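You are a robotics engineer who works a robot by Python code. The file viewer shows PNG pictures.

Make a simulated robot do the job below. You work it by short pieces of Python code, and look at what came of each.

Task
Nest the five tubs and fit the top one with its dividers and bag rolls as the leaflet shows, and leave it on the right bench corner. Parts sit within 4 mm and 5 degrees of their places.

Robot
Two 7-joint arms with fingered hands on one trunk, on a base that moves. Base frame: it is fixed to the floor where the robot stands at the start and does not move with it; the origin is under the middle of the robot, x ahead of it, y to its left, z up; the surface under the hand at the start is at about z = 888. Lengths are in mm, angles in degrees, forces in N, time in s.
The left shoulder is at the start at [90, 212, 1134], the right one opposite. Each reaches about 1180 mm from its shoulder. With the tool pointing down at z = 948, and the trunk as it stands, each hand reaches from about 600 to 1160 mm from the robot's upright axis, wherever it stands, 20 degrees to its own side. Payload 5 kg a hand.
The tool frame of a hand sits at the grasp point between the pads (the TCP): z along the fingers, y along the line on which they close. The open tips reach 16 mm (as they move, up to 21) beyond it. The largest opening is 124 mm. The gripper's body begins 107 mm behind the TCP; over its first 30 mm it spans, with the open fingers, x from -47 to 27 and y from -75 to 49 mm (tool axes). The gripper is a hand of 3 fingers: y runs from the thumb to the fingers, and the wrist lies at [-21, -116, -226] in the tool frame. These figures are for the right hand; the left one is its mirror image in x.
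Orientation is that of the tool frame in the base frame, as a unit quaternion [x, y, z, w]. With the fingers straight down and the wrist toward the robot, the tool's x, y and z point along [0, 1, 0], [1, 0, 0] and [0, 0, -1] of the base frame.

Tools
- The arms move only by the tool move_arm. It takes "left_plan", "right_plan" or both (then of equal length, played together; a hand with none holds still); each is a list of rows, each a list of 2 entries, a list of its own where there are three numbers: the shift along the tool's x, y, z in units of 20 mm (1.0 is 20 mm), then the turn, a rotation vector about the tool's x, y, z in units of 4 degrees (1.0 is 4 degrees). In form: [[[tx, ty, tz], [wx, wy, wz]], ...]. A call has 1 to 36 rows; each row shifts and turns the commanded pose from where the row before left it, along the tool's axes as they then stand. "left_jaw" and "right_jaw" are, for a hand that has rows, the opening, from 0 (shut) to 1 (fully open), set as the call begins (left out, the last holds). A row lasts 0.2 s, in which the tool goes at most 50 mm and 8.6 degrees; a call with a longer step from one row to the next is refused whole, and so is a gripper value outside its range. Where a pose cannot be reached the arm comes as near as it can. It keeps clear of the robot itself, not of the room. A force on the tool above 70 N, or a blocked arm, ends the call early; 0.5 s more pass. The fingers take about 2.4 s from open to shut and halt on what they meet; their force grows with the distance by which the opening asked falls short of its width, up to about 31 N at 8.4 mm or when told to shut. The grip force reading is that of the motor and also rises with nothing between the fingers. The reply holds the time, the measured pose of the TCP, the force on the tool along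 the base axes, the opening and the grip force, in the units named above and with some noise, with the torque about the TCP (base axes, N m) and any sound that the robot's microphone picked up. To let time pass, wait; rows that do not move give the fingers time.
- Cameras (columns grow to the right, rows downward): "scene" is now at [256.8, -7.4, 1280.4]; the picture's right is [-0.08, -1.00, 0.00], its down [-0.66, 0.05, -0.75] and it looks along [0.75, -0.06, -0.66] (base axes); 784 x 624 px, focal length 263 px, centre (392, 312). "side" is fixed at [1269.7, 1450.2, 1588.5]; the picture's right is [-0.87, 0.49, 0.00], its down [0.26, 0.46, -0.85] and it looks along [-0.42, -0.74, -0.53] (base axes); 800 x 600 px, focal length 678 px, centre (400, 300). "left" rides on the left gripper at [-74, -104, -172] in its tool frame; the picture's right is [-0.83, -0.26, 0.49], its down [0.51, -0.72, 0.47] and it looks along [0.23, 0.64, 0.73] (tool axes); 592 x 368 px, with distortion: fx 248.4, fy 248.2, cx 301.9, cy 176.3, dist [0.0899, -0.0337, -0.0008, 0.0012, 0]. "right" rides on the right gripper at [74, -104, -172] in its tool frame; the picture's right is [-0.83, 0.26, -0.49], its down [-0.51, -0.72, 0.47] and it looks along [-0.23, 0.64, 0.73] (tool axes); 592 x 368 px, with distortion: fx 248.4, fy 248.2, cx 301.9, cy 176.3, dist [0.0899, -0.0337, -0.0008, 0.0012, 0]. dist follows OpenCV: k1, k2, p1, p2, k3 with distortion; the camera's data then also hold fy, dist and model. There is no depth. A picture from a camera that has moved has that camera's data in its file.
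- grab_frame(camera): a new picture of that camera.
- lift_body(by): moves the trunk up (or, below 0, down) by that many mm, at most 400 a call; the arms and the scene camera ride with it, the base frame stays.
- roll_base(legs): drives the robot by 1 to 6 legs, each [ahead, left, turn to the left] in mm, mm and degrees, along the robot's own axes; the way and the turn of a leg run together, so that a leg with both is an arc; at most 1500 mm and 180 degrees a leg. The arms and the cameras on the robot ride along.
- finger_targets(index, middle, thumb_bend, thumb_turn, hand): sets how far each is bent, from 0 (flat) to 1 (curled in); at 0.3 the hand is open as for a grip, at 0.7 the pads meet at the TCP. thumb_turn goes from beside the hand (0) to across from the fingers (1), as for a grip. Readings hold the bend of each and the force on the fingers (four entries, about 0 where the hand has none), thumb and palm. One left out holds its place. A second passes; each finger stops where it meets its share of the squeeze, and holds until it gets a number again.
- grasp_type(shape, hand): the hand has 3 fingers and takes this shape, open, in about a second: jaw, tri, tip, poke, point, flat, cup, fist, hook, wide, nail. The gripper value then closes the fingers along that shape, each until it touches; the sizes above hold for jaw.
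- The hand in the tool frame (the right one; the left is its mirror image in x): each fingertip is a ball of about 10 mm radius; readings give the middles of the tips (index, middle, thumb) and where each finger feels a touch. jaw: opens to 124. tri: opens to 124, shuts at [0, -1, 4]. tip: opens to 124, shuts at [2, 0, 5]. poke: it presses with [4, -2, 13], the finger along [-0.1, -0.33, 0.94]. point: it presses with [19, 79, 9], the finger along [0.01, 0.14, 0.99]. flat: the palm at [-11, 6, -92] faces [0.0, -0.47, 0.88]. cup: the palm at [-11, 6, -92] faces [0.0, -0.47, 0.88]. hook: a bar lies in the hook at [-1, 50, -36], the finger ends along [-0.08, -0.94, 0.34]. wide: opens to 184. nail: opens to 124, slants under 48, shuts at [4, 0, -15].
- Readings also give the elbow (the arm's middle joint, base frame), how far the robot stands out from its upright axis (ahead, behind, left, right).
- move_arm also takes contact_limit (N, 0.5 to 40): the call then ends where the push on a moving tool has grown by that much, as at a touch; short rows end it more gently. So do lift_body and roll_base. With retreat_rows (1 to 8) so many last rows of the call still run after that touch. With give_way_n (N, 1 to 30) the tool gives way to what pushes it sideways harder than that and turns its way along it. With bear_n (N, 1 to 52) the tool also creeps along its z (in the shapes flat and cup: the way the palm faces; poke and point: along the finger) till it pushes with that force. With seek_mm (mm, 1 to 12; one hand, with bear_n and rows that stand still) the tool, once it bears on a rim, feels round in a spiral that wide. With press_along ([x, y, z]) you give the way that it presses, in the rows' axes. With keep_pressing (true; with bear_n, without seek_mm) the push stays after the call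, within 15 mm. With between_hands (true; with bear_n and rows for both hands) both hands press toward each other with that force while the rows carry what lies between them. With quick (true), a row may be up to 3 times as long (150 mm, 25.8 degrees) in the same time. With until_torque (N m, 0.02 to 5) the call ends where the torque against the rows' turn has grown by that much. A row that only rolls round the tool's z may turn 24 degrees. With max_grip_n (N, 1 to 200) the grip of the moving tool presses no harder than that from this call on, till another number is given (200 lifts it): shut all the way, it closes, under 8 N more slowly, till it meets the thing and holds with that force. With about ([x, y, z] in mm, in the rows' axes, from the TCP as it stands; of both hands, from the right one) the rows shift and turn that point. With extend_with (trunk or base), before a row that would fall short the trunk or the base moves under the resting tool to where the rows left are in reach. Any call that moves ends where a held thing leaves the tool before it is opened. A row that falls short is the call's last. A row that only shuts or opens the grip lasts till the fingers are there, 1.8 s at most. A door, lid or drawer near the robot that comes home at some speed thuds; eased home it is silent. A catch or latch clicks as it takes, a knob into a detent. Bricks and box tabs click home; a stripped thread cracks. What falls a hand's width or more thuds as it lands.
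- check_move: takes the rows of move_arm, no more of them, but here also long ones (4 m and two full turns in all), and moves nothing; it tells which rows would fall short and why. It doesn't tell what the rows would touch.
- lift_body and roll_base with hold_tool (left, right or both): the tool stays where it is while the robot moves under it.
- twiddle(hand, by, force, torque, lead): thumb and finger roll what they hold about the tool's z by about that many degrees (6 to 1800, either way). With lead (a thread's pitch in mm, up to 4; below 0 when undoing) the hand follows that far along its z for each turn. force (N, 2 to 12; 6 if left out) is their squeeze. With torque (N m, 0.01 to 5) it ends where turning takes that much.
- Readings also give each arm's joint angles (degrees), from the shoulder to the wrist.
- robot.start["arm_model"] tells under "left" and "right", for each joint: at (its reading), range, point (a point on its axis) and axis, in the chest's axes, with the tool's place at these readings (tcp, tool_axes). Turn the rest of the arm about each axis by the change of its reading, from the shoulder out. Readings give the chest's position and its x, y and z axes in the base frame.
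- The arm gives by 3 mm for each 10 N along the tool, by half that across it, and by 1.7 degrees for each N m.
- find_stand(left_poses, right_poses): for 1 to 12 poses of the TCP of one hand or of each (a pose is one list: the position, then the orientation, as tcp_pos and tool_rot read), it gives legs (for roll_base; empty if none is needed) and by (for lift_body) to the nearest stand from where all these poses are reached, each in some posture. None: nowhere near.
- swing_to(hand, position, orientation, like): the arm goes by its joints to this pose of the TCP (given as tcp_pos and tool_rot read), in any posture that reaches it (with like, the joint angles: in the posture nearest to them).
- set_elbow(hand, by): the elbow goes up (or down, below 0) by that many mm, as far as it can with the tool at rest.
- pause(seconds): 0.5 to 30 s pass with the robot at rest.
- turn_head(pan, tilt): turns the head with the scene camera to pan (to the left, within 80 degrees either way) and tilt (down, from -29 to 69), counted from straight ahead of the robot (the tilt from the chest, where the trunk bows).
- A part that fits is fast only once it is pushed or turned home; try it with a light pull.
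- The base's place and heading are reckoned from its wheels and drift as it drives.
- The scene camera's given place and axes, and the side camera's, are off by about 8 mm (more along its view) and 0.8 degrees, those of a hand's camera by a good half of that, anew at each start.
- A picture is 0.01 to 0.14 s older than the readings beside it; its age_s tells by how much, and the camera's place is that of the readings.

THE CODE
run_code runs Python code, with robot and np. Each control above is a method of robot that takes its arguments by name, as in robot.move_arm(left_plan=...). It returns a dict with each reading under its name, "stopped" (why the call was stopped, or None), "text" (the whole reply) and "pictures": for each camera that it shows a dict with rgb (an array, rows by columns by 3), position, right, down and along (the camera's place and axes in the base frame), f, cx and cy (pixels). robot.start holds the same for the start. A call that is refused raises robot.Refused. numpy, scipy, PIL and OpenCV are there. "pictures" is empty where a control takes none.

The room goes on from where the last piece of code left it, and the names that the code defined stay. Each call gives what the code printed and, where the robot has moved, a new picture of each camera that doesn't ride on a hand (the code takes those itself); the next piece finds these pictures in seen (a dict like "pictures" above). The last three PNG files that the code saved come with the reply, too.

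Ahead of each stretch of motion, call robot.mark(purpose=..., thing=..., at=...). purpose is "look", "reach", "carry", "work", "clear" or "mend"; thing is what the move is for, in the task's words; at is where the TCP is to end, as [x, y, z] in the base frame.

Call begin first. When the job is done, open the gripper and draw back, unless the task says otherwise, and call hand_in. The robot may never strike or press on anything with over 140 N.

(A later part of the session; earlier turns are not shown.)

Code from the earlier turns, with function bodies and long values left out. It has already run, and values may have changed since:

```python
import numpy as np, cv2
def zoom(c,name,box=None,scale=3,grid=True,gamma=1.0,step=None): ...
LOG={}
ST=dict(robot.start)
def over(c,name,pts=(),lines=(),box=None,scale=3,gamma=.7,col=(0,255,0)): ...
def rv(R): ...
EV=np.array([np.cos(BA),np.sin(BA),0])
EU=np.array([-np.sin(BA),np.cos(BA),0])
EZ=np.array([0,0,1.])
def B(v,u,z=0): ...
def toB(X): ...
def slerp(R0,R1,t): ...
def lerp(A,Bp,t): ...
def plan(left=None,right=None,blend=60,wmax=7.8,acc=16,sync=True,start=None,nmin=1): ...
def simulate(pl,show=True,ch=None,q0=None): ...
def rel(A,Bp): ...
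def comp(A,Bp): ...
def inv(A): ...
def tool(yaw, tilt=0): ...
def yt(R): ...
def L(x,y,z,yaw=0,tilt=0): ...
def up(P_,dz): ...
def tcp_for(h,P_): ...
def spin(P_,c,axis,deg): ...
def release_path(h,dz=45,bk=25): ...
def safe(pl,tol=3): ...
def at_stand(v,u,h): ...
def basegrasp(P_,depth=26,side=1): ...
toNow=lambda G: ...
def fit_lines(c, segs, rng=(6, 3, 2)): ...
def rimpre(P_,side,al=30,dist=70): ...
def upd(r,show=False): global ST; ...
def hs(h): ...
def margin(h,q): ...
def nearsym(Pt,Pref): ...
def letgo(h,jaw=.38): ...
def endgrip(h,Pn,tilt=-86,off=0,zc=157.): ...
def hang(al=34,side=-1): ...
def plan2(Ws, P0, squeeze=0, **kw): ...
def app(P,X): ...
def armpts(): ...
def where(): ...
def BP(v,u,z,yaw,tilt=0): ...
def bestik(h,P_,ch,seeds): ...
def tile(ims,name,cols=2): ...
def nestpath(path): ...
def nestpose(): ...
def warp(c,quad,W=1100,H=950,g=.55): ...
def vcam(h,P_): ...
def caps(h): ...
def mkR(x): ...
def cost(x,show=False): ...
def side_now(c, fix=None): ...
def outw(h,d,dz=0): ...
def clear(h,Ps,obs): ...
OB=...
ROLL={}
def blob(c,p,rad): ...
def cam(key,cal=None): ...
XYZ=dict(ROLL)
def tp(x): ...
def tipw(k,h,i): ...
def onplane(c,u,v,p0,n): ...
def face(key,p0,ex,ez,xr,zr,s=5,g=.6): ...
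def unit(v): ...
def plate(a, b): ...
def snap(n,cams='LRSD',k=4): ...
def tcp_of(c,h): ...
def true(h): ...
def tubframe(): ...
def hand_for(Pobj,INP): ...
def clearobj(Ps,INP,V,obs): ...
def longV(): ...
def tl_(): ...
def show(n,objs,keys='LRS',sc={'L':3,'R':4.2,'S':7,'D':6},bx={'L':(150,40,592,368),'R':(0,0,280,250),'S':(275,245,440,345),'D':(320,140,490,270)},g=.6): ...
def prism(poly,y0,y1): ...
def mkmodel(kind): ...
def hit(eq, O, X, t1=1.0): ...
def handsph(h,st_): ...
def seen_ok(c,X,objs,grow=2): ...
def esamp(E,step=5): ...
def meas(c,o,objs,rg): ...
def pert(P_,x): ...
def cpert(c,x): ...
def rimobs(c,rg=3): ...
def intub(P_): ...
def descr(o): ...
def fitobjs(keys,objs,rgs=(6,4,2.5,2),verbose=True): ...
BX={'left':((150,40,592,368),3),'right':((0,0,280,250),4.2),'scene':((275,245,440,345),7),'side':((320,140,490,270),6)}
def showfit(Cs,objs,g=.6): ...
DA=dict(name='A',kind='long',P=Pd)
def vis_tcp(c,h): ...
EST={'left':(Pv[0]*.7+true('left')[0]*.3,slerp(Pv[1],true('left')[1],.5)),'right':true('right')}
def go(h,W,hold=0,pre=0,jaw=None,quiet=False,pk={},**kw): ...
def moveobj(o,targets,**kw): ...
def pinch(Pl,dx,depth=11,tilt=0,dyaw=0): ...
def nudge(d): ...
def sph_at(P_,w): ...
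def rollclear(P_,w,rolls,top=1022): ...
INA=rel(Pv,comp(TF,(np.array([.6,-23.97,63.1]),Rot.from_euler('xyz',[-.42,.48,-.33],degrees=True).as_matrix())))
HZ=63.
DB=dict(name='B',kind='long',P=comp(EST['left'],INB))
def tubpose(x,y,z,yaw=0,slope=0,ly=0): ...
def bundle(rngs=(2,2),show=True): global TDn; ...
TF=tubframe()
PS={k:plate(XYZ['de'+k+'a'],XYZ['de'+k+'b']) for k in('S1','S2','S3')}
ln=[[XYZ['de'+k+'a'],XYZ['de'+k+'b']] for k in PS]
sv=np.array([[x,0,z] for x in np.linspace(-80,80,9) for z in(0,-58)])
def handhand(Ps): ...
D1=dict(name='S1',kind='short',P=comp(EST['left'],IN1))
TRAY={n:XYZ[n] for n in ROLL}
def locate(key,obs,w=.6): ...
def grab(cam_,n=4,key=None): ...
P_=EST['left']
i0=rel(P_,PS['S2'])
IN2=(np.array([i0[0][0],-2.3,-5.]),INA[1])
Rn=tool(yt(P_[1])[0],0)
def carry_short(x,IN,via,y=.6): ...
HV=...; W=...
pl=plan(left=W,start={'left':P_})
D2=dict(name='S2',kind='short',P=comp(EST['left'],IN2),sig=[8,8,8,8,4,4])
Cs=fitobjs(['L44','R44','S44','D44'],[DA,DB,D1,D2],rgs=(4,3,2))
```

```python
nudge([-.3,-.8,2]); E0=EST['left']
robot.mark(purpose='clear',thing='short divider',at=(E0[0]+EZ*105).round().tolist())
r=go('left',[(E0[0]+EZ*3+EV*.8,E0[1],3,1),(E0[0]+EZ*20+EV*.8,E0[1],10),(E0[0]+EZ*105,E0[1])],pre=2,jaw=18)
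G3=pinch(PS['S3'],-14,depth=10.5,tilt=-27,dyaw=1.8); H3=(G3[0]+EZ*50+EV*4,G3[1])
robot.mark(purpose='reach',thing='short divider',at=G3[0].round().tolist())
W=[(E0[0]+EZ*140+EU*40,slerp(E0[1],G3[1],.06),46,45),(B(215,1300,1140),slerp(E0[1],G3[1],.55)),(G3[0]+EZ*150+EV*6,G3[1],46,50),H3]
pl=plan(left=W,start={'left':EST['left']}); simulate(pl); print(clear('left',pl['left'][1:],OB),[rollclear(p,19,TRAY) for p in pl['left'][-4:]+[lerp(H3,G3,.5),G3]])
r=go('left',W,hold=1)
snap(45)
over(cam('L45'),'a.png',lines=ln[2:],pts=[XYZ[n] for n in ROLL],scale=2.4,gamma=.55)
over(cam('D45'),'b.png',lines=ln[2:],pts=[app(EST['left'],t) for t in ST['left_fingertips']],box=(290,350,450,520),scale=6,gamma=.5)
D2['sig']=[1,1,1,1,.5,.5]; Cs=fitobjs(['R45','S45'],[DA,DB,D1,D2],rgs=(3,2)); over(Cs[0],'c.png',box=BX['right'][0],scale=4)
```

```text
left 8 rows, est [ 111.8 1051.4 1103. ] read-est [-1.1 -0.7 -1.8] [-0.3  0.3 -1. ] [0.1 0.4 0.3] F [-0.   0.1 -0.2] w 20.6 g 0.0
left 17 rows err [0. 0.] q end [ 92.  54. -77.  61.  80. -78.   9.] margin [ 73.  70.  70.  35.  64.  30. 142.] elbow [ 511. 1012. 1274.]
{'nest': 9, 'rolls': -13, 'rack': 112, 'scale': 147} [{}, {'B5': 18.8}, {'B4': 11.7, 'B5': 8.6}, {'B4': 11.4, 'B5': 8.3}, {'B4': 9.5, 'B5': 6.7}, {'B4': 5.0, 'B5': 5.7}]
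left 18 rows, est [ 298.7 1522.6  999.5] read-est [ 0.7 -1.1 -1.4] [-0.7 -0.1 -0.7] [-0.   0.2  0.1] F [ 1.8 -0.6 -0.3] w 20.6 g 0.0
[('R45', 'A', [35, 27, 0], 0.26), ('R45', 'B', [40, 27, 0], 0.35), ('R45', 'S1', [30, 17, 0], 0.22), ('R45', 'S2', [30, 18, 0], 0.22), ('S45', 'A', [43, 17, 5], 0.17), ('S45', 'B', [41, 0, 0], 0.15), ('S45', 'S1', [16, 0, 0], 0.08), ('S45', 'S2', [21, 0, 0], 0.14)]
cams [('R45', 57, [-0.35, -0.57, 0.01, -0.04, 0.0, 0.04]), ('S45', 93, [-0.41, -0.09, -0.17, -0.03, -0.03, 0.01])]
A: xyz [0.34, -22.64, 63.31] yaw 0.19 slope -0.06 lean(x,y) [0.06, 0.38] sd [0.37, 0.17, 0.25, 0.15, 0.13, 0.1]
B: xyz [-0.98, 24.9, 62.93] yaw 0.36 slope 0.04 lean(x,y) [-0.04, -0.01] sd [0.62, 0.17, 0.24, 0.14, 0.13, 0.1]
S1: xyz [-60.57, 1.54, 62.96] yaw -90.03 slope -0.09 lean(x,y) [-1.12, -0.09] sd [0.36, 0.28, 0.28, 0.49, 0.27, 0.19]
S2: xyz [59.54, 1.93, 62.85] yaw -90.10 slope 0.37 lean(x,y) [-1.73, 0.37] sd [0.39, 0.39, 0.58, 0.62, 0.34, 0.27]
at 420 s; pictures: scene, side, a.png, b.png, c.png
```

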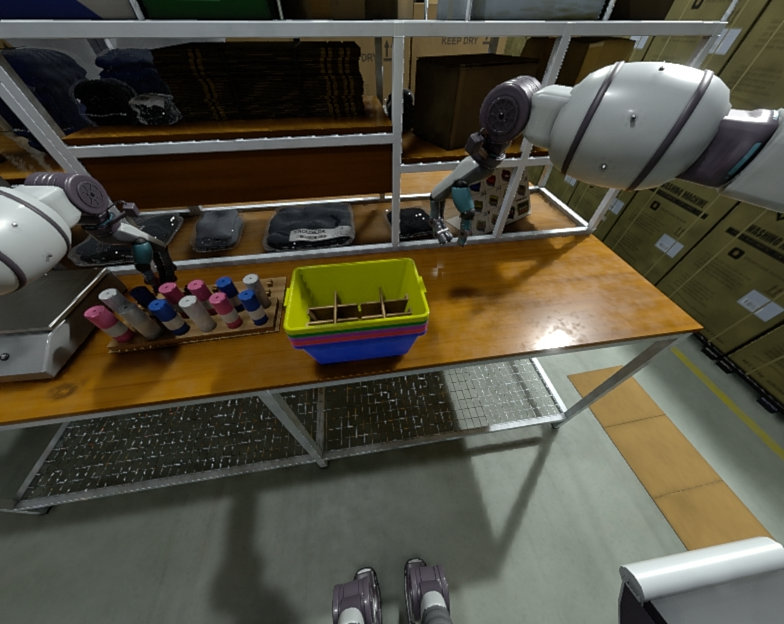

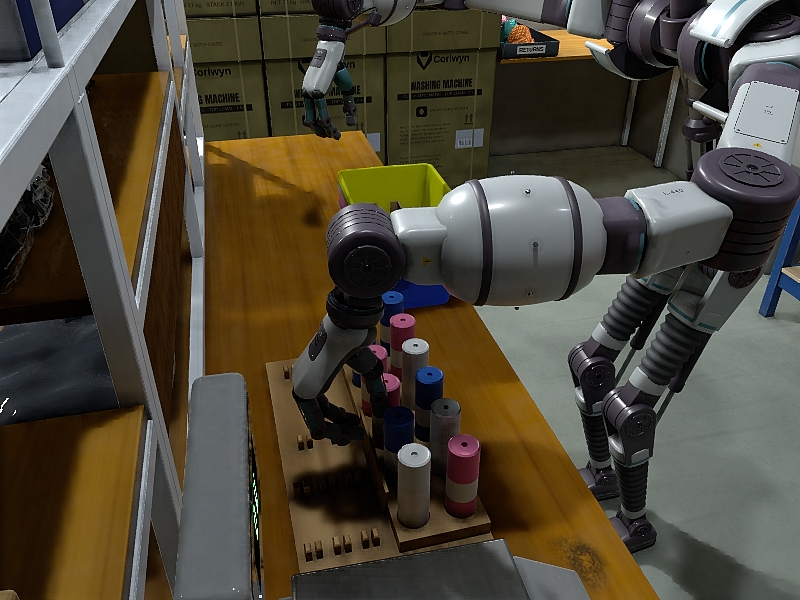

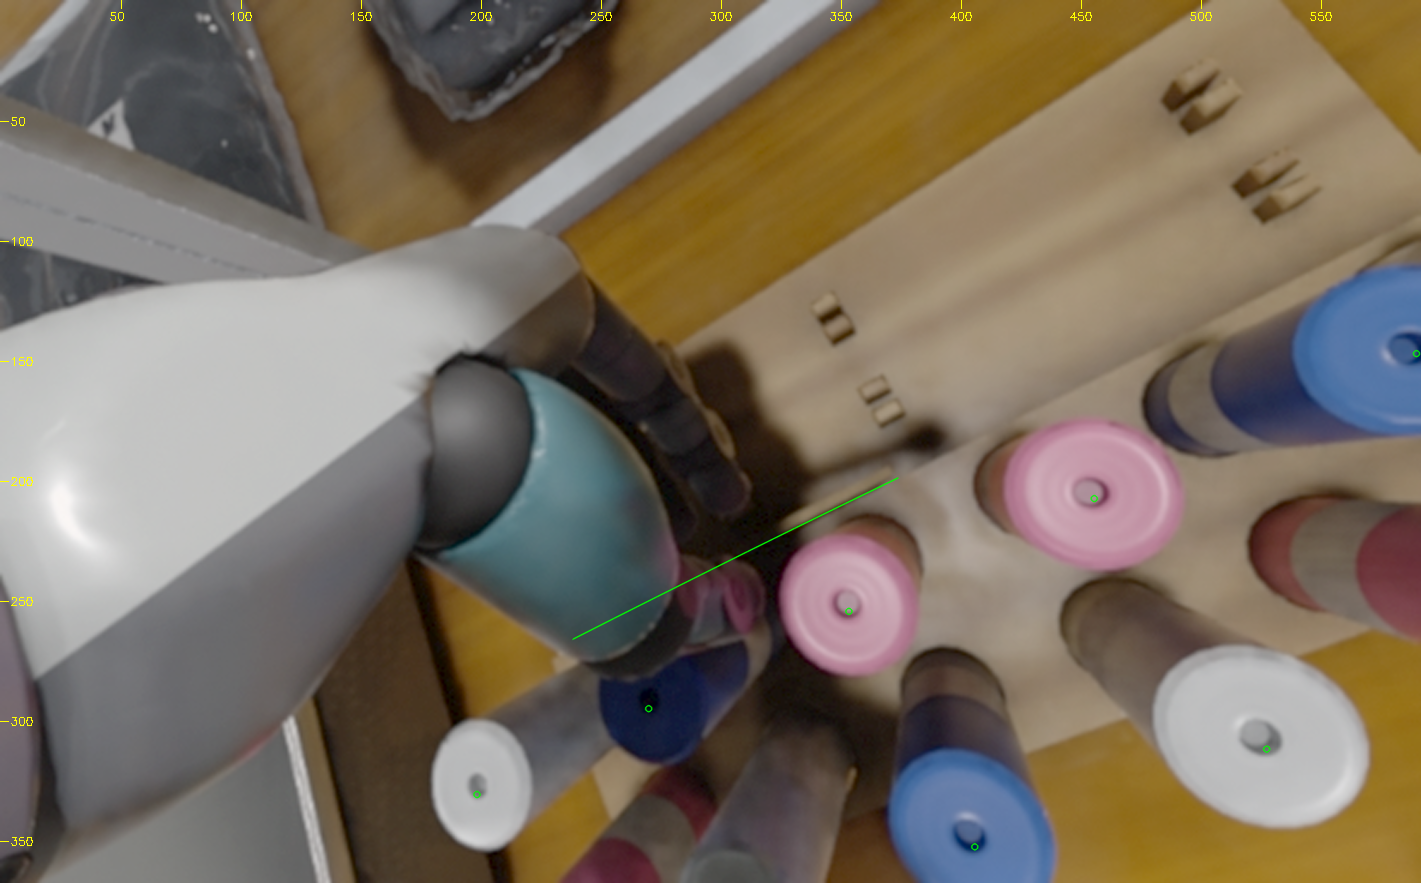

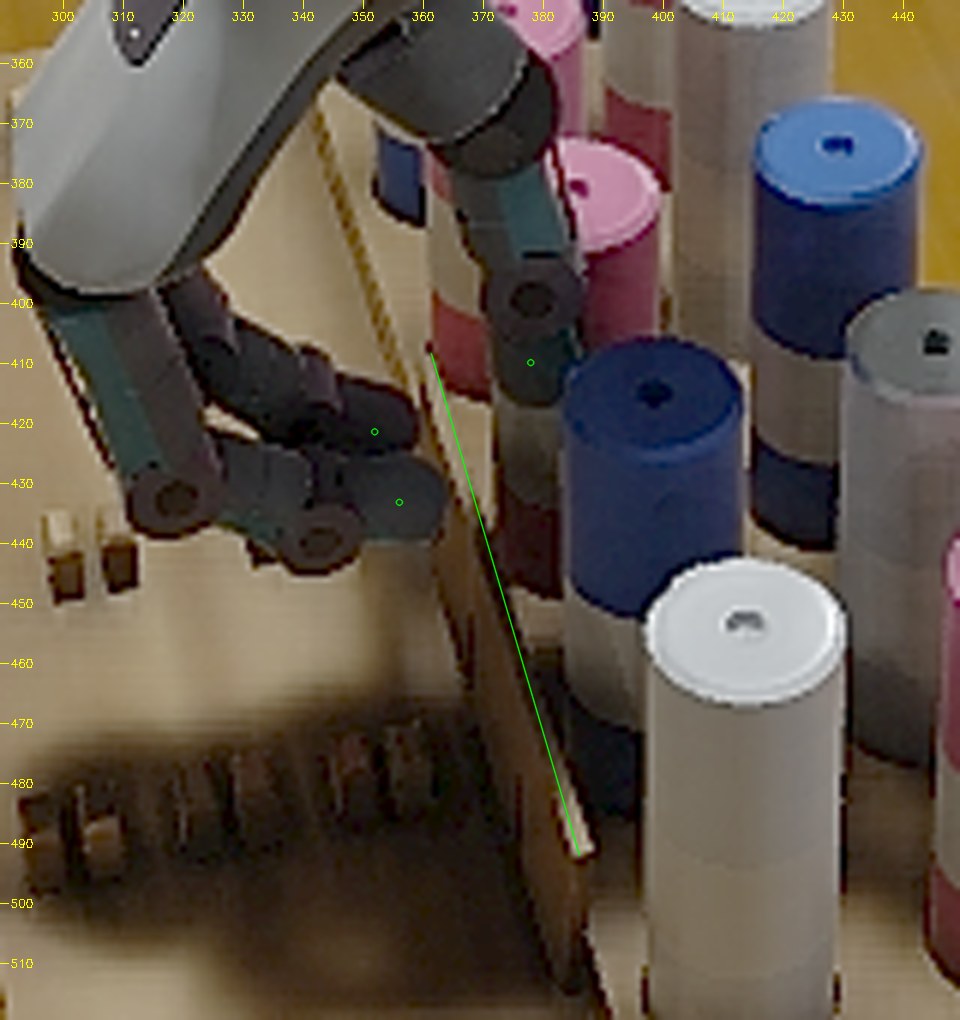

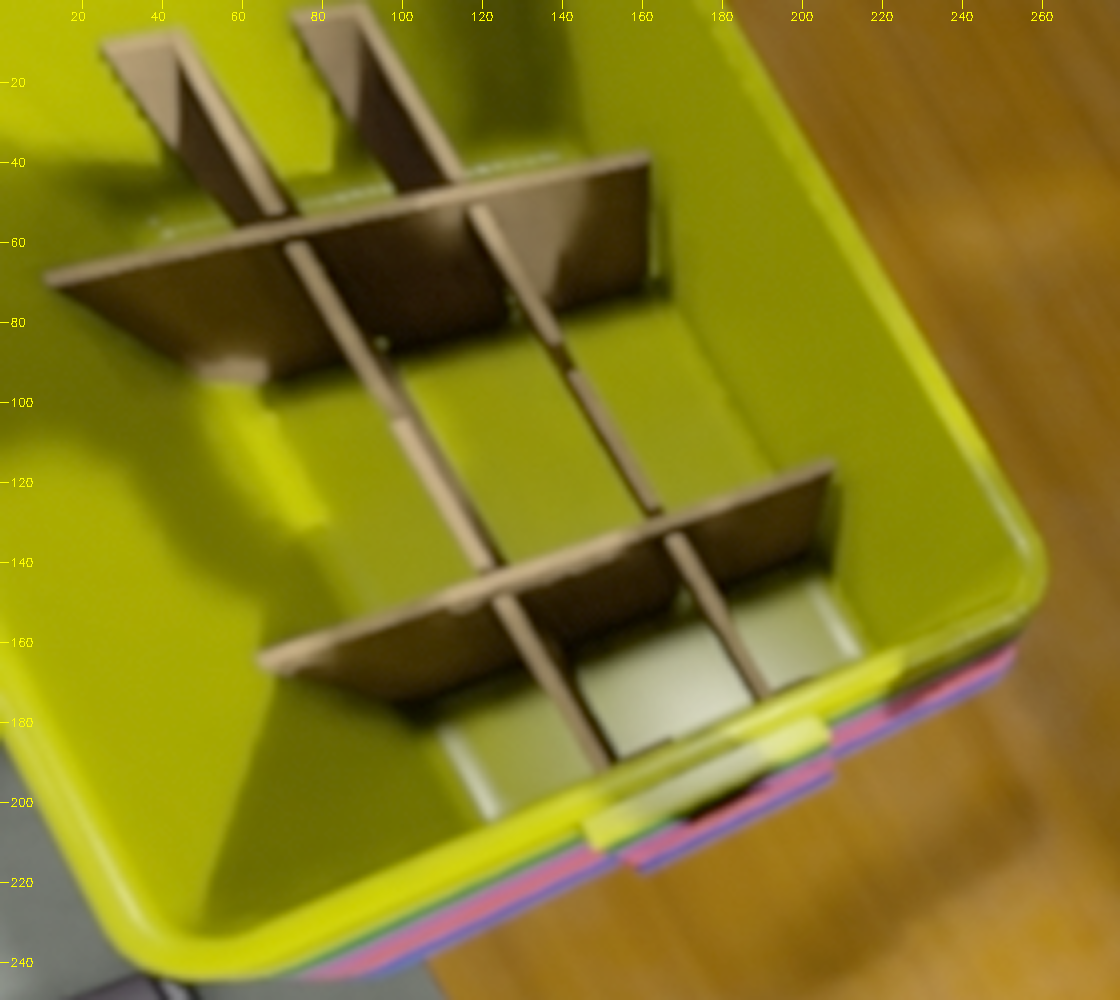

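```python
o45=[('B2',585.5,145),('B3',453.7,204),('B4',352.5,250),('B5',269.5,291),('B6',198.3,326.7),('F3',524.3,306.3),('F4',403.5,347),('deS3a',371.3,195.3)]
d=locate('L45',o45); nudge(d*.6)
r=go('left',[(G3[0]+EZ*22,G3[1],14),(*G3,8)])
if not r['stopped'] and np.linalg.norm(ST['left_wrist_force'])<3:
    r=go('left',[],hold=6,jaw=0,max_grip_n=7)
hs('left'); snap(46,'LD')
over(cam('L46'),'a.png',lines=ln[2:],box=(200,130,520,368),scale=3.6,gamma=.5)
over(cam('D46'),'b.png',lines=ln[2:],pts=[app(EST['left'],t) for t in ST['left_fingertips']],box=(290,370,450,540),scale=6,gamma=.45)
```

```text
seen-est [-1.4 -0.8 -0.2] res 2.0
left 5 rows, est [ 294.7 1522.6  949.5] read-est [ 0.5 -0.   0. ] [0.9 2.2 0.6] [-0.1  0.1  0.1] F [ 0.2  0.6 -0.4] w 20.6 g 0.0
left 6 rows, est [ 294.7 1522.6  949.5] read-est [-0.4  0.6 -1. ] [ 1.8  1.6 -1.1] [-0.2  0.1  0.1] F [ 0.3 -0.1  0.5] w 4.9 g 6.6
left w 4.9 g 6.6 ff [3.4, 2.9, 0.0, 0.1, 5.1, 0.0] tips [[-8.0, 10.9, 5.0], [15.5, 11.5, 5.2], [-0.3, -12.4, 2.3]] touch [[-8.1, 3.8, 7.9], [16.5, 5.1, 8.9], [0.4, -4.4, -2.7]] F [0.3, -0.2, 0.5] M [-0.03, -0.08, 0.0]
at 423 s; pictures: scene, side, a.png, b.png
```

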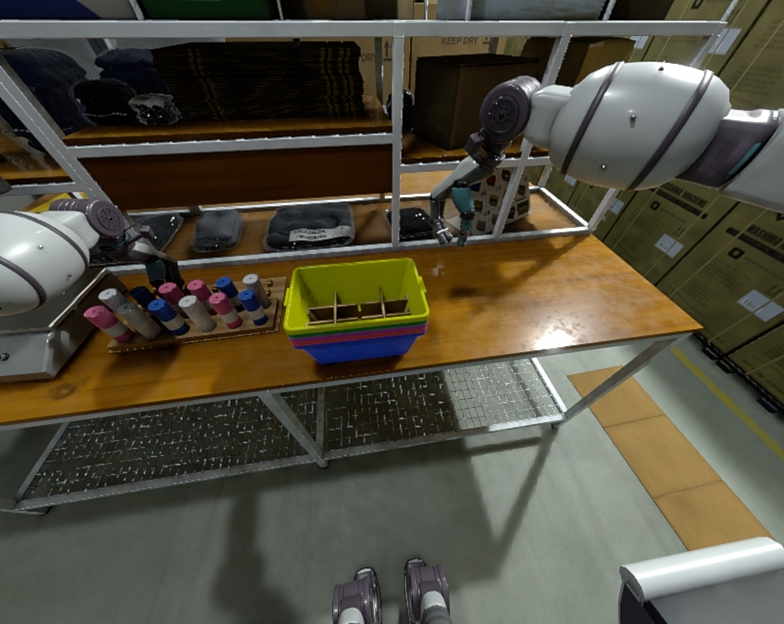

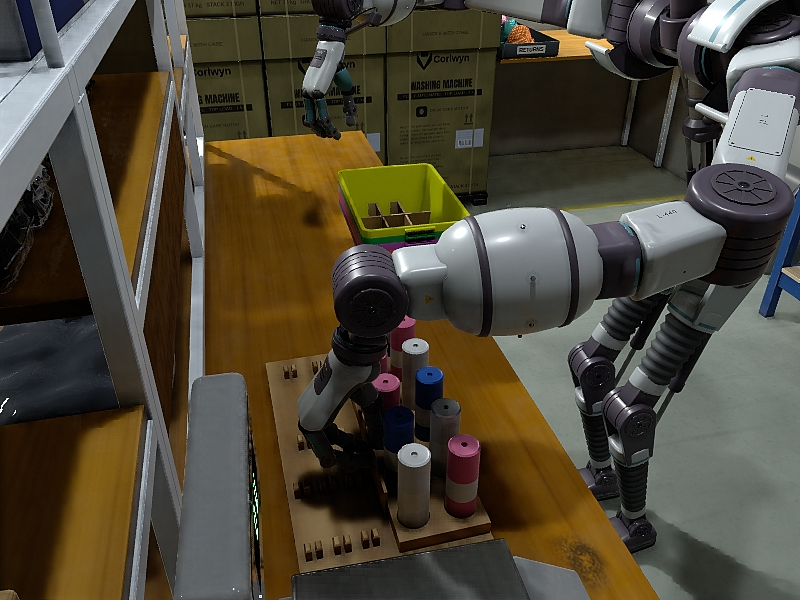

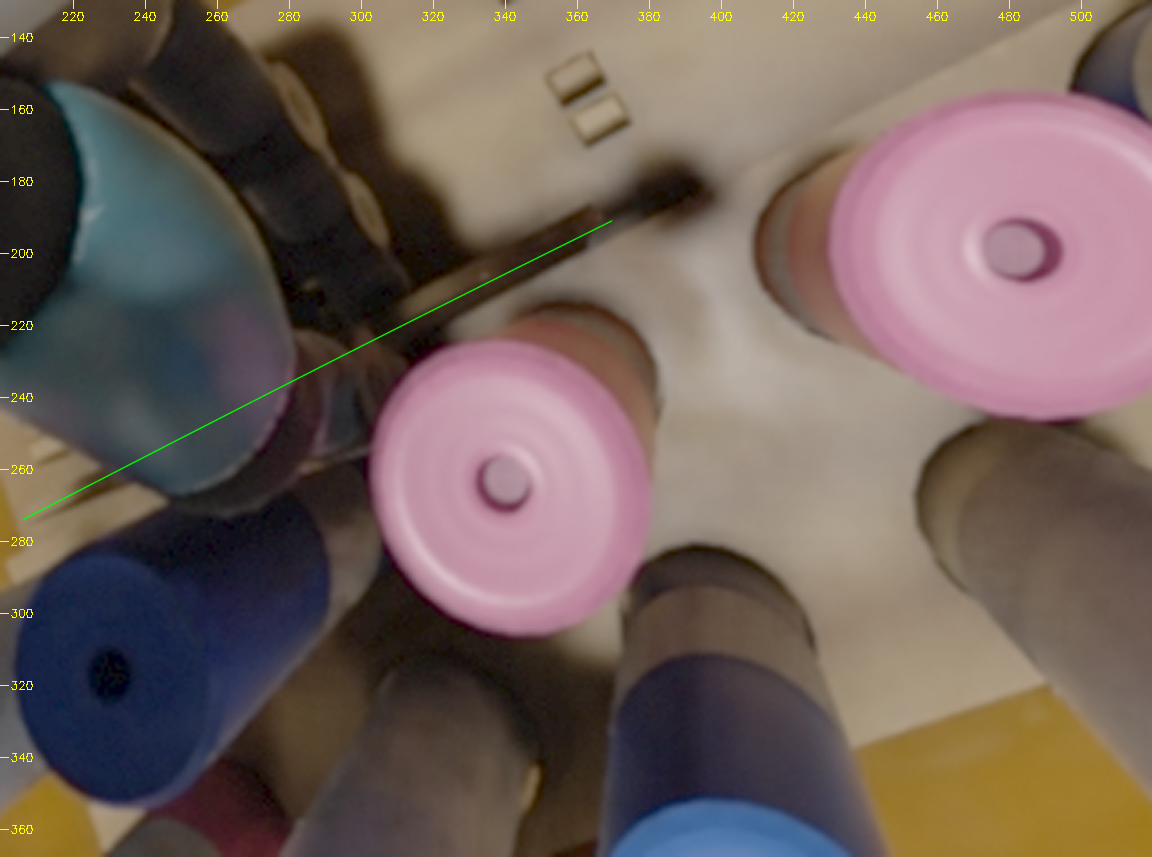

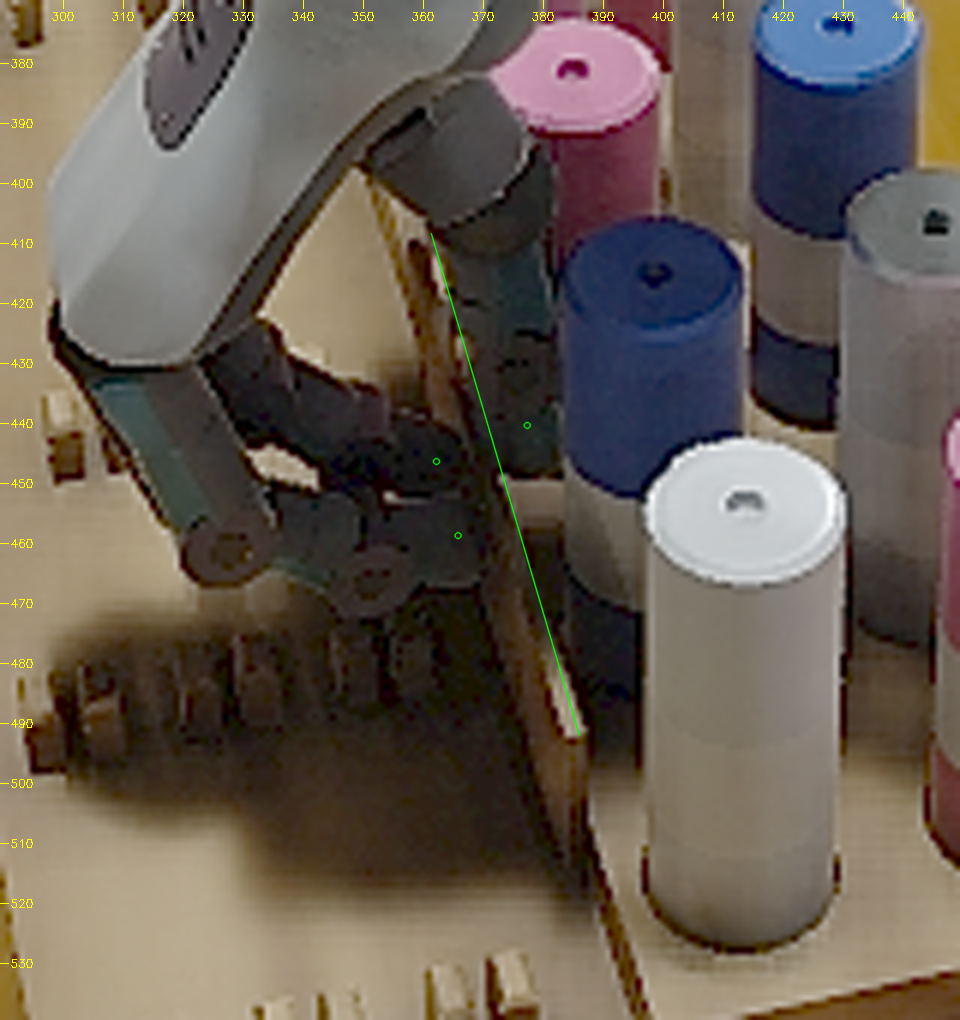

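```python
P_=EST['left']; y0=yt(P_[1])[0]
i0=rel(P_,PS['S3']); print(i0[0].round(1)); IN3=(np.array([i0[0][0],-2.3,-7.]),INA[1])
HV,W=carry_short(0,IN3,[(P_[0]+EZ*7+EV*13,P_[1],7,5),(P_[0]+EZ*24+EV*30,tool(y0,-18),14,10),(P_[0]+EZ*75+EV*38,tool(y0,-5),28,25),(P_[0]+EZ*188+EV*30,tool(y0,0),46,55)],y=1.2)
pl=plan(left=W,start={'left':P_}); simulate(pl); print(clearobj(pl['left'],IN3,sv,{k:OB[k] for k in('nest','rolls')})); print([rollclear(p,2,TRAY) for p in pl['left'][:7]])
robot.mark(purpose='carry',thing='short divider',at=HV[0].round().tolist())
r=go('left',W,hold=1,max_grip_n=9); hs('left'); snap(47)
D3=dict(name='S3',kind='short',P=comp(EST['left'],IN3),sig=[8,8,8,8,4,4]); DB['sig']=DA['sig']=[.5,.3,.3,.2,.15,.15]; D1['sig']=D2['sig']=[.3,.3,.3,.2,.2,.2]
ALL=[DA,DB,D1,D2,D3]
Cs=fitobjs(['L47','R47','S47','D47'],ALL,rgs=(9,6,4,3,2)); showfit(Cs[:3],ALL)
```

```text
[14.  -5.4 -5.2]
[ 102.5  989.7 1067.5] (np.float64(-102.0), np.float64(2.7), np.float64(0.9))
left 25 rows err [0. 0.] q end [ 82.  42. -68. 111.  92. -65. -25.] margin [ 81.  64.  76.  33.  67.  38. 147.] elbow [ 541.  931. 1205.]
{'nest': [304, 305, 306, 308, 312, 315, 317, 317, 303, 266, 228, 193, 161, 129, 96, 65, 42, 38, 37, 38, 38, 29, 1, 0, 0, 0], 'rolls': [0, 0, 0, 6, 20, 31, 38, 38, 60, 71, 75, 79, 83, 87, 90, 91, 91, 106, 139, 180, 226, 263, 266, 262, 261, 260]}
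[{'B4': 7.1, 'B5': 8.7}, {'B4': 11.4, 'B5': 12.5}, {'B4': 16.6, 'B5': 17.1}, {}, {}, {}, {}]
left 26 rows, est [ 102.5  989.7 1067.5] read-est [-1.7 -0.9  2.3] [-1.5  0.8  2.1] [-0.2  0.2  0.1] F [0.4 0.5 0.2] w 3.8 g 8.9
left w 3.8 g 8.9 ff [3.7, 2.7, 0.0, 0.1, 6.3, 0.0] tips [[-8.5, 10.2, 4.0], [14.8, 10.2, 3.9], [0.3, -10.0, 2.5]] touch [[-9.5, 2.7, 4.2], [16.6, 1.4, 4.5], [-0.8, -0.6, 3.5]] F [0.5, 0.4, 0.2] M [0.01, -0.02, -0.01]
[('L47', 'A', [0, 17, 0], 0.22), ('L47', 'B', [12, 19, 0], 0.25), ('L47', 'S1', [6, 9, 0], 0.34), ('L47', 'S2', [2, 20, 0], 0.35), ('L47', 'S3', [8, 10, 0], 0.08), ('R47', 'A', [14, 15, 0], 0.23), ('R47', 'B', [17, 7, 0], 0.56), ('R47', 'S1', [26, 17, 0], 0.3), ('R47', 'S3', [15, 25, 2], 0.36), ('S47', 'A', [26, 16, 5], 0.13), ('S47', 'B', [31, 0, 0], 0.18), ('S47', 'S1', [16, 0, 0], 0.06), ('S47', 'S2', [5, 0, 0], 0.19), ('S47', 'S3', [15, 0, 0], 0.28), ('D47', 'A', [4, 0, 0], 0.49), ('D47', 'B', [5, 0, 0], 0.16), ('D47', 'S1', [1, 3, 0], 0.15), ('D47', 'S3', [20, 25, 9], 0.16)]
cams [('L47', 93, [-0.57, 1.5, -0.78, -0.1, 0.12, 0.12]), ('R47', 57, [-0.52, -0.2, 0.11, -0.01, -0.03, 0.03]), ('S47', 78, [-0.57, -0.06, -0.0, -0.03, -0.02, 0.01]), ('D47', 23, [-0.08, 0.46, -0.1, -0.02, -0.0, 0.0])]
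A: xyz [0.62, -22.54, 63.11] yaw 0.33 slope -0.07 lean(x,y) [0.07, 0.16] sd [0.32, 0.16, 0.25, 0.15, 0.13, 0.1]
B: xyz [-0.99, 25.16, 63.09] yaw 0.09 slope 0.06 lean(x,y) [-0.06, 0.04] sd [0.42, 0.16, 0.24, 0.16, 0.13, 0.09]
S1: xyz [-60.42, 1.33, 63.03] yaw -89.96 slope -0.14 lean(x,y) [-1.03, -0.14] sd [0.18, 0.19, 0.24, 0.19, 0.18, 0.12]
S2: xyz [59.18, 1.47, 62.96] yaw -89.93 slope 0.40 lean(x,y) [-1.48, 0.4] sd [0.22, 0.23, 0.29, 0.19, 0.19, 0.15]
S3: xyz [-1.59, 2.55, 134.63] yaw -84.74 slope 2.18 lean(x,y) [4.8, 2.62] sd [0.21, 0.22, 0.24, 0.27, 0.14, 0.11]
at 429 s; pictures: scene, side, a.png, b.png, c.png
```

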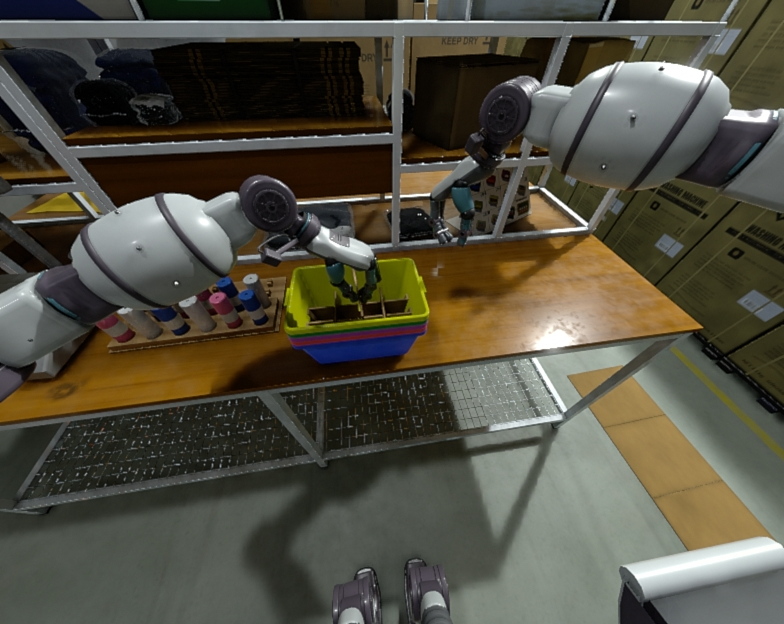

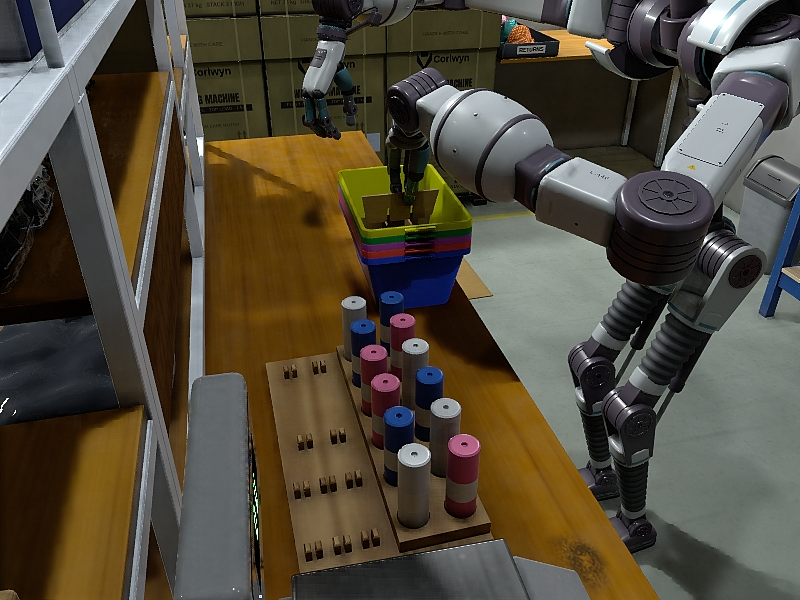

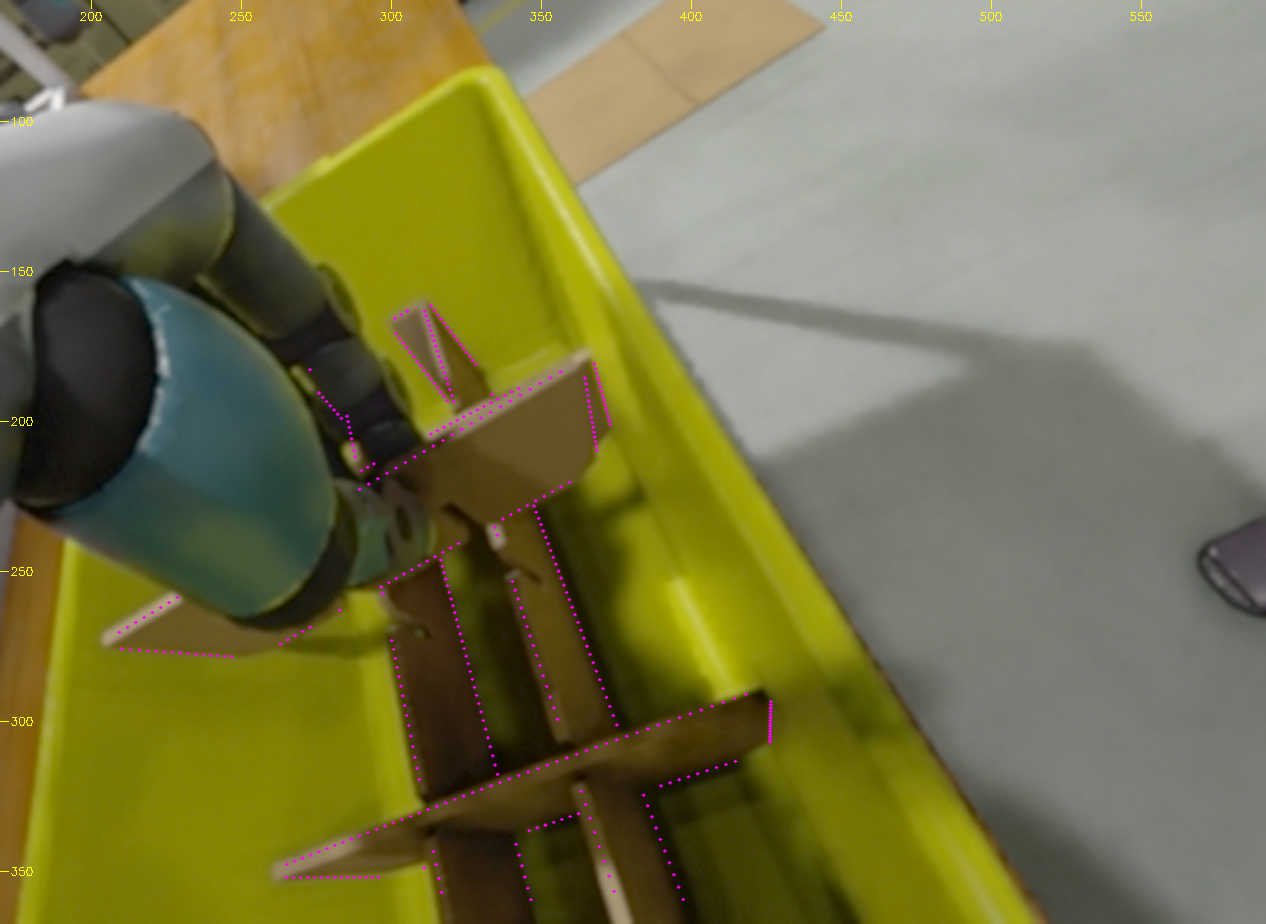

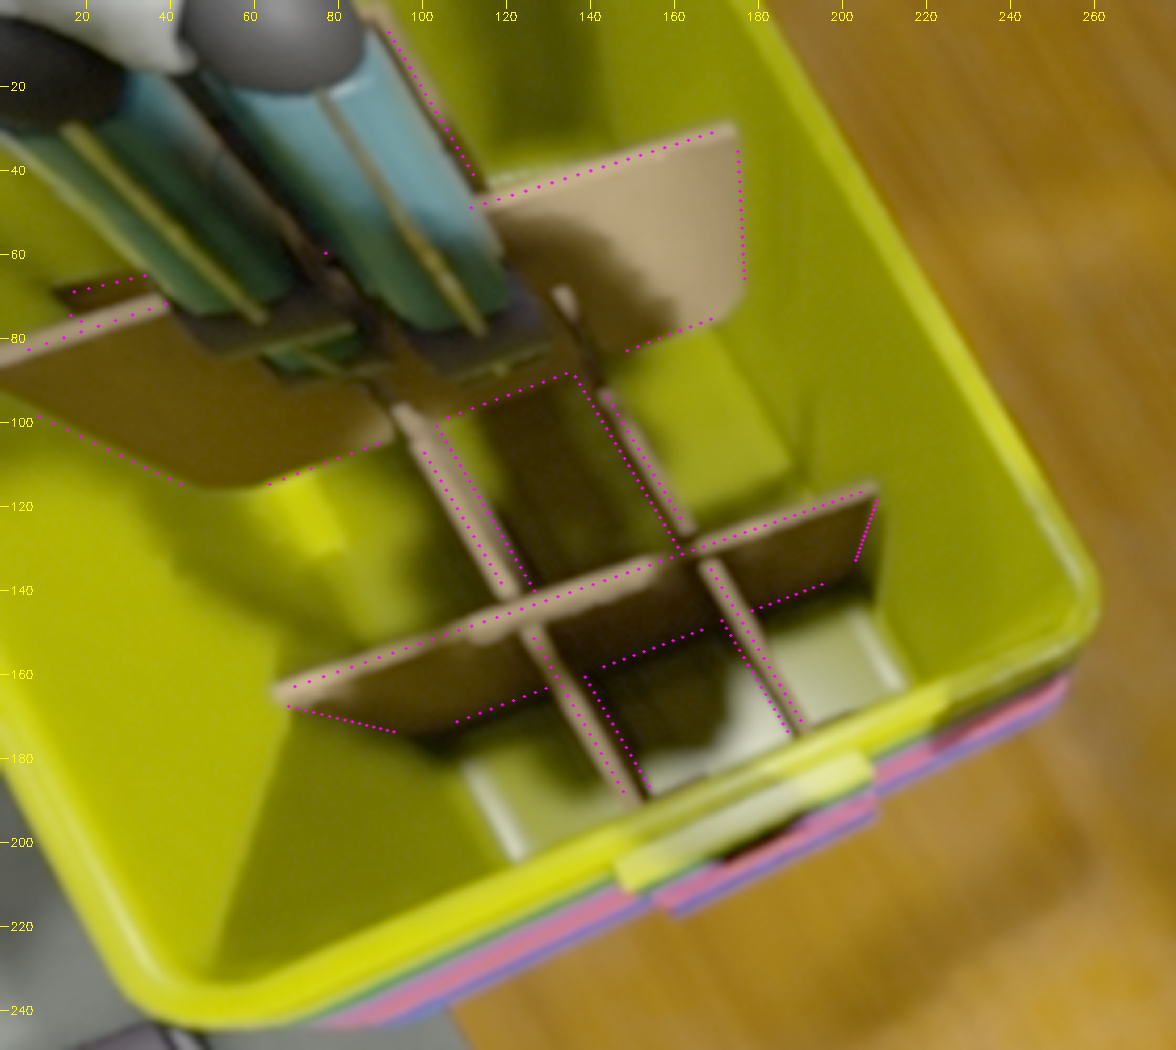

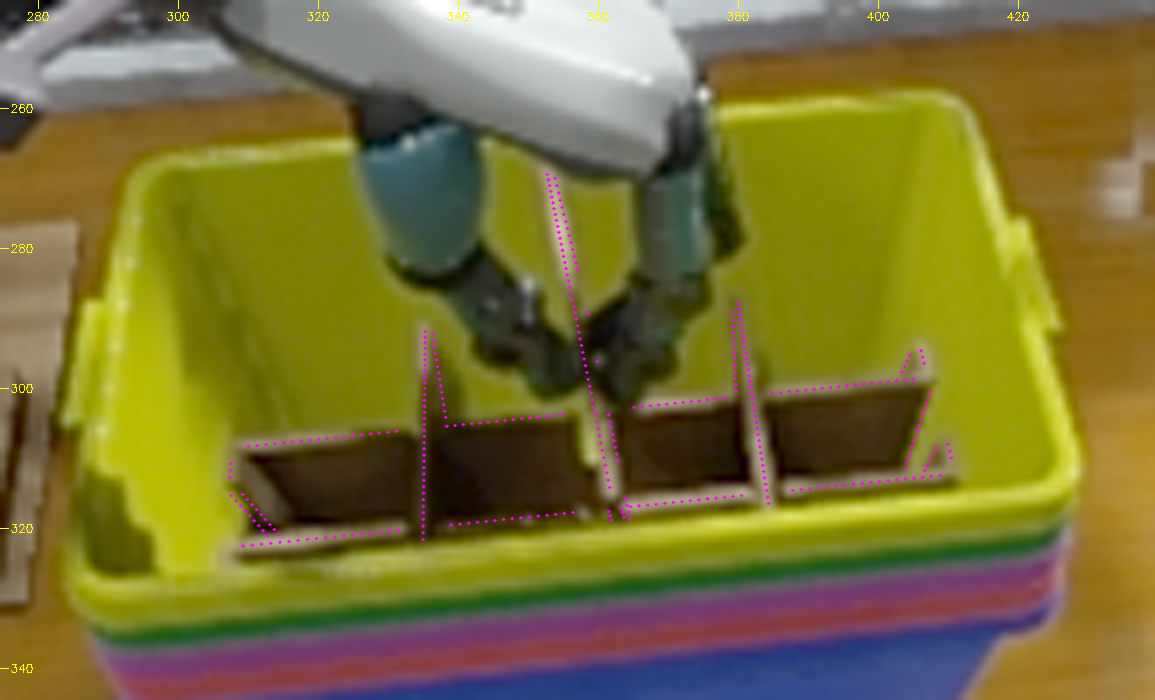

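```python
robot.mark(purpose='carry',thing='short divider',at=(EST['left'][0]-EZ*48).round().tolist())
r=moveobj(D3,[(tubpose(-.5,1.4,124,-89.2),4)],hold=1,pk=dict(wmax=3))
snap(48); D3['sig']=[3,3,3,2,2,2]
Cs=fitobjs(['L48','R48','S48','D48'],ALL,rgs=(4,3,2))
Pv=vis_tcp(Cs[0],'left'); print('tips in tub',app(inv(TF),app(Pv,ST['left_fingertips'])).round(1))
tile([zoom(LOG['R48'],None,(40,40,190,130),7,gamma=.6),zoom(LOG['S48'],None,(330,270,400,330),9,gamma=.6)],'a.png',1)
```

```text
left 6 rows, est [ 103.3  992.6 1057.3] read-est [-0.4 -0.4 -0.1] [0.5 0.6 1.8] [-0.2  0.2 -0. ] F [ 0.2  0.3 -0.5] w 3.8 g 9.2
[('L48', 'A', [4, 16, 0], 0.27), ('L48', 'B', [18, 15, 0], 0.22), ('L48', 'S1', [11, 5, 0], 0.28), ('L48', 'S2', [2, 21, 0], 0.53), ('L48', 'S3', [11, 20, 0], 0.23), ('R48', 'A', [5, 14, 0], 0.35), ('R48', 'B', [12, 8, 0], 0.58), ('R48', 'S1', [27, 16, 0], 0.3), ('R48', 'S2', [0, 1, 0], 1.07), ('R48', 'S3', [15, 20, 0], 0.37), ('S48', 'A', [23, 16, 0], 0.16), ('S48', 'B', [32, 0, 0], 0.16), ('S48', 'S1', [14, 0, 0], 0.13), ('S48', 'S2', [0, 2, 0], 0.34), ('S48', 'S3', [15, 0, 0], 0.17), ('D48', 'S3', [11, 19, 2], 0.21)]
cams [('L48', 79, [-0.73, 1.01, -1.2, -0.17, -0.1, 0.06]), ('R48', 56, [-0.29, -0.22, 0.26, -0.03, -0.05, 0.03]), ('S48', 80, [-0.48, -0.12, 0.11, -0.02, -0.03, 0.02]), ('D48', 32, [-0.31, 0.36, -0.16, -0.01, -0.01, -0.0])]
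A: xyz [0.74, -22.79, 63.13] yaw 0.32 slope -0.05 lean(x,y) [0.05, 0.1] sd [0.35, 0.17, 0.26, 0.15, 0.13, 0.1]
B: xyz [-0.77, 24.95, 63.29] yaw 0.04 slope 0.06 lean(x,y) [-0.06, -0.06] sd [0.4, 0.15, 0.25, 0.16, 0.13, 0.09]
S1: xyz [-60.35, 1.43, 62.73] yaw -89.96 slope -0.11 lean(x,y) [-0.95, -0.11] sd [0.21, 0.19, 0.24, 0.19, 0.17, 0.12]
S2: xyz [58.91, 1.51, 62.98] yaw -89.93 slope 0.43 lean(x,y) [-1.16, 0.43] sd [0.24, 0.22, 0.3, 0.19, 0.2, 0.12]
S3: xyz [0.31, -1.16, 123.57] yaw -89.34 slope -0.43 lean(x,y) [-0.13, -0.43] sd [0.16, 0.21, 0.26, 0.34, 0.16, 0.11]
tips in tub [[ -9.   22.  111.3]
 [ -9.6  -1.3 110.8]
 [ 10.9  12.6 113.3]]
at 430 s; pictures: scene, side, a.png
```

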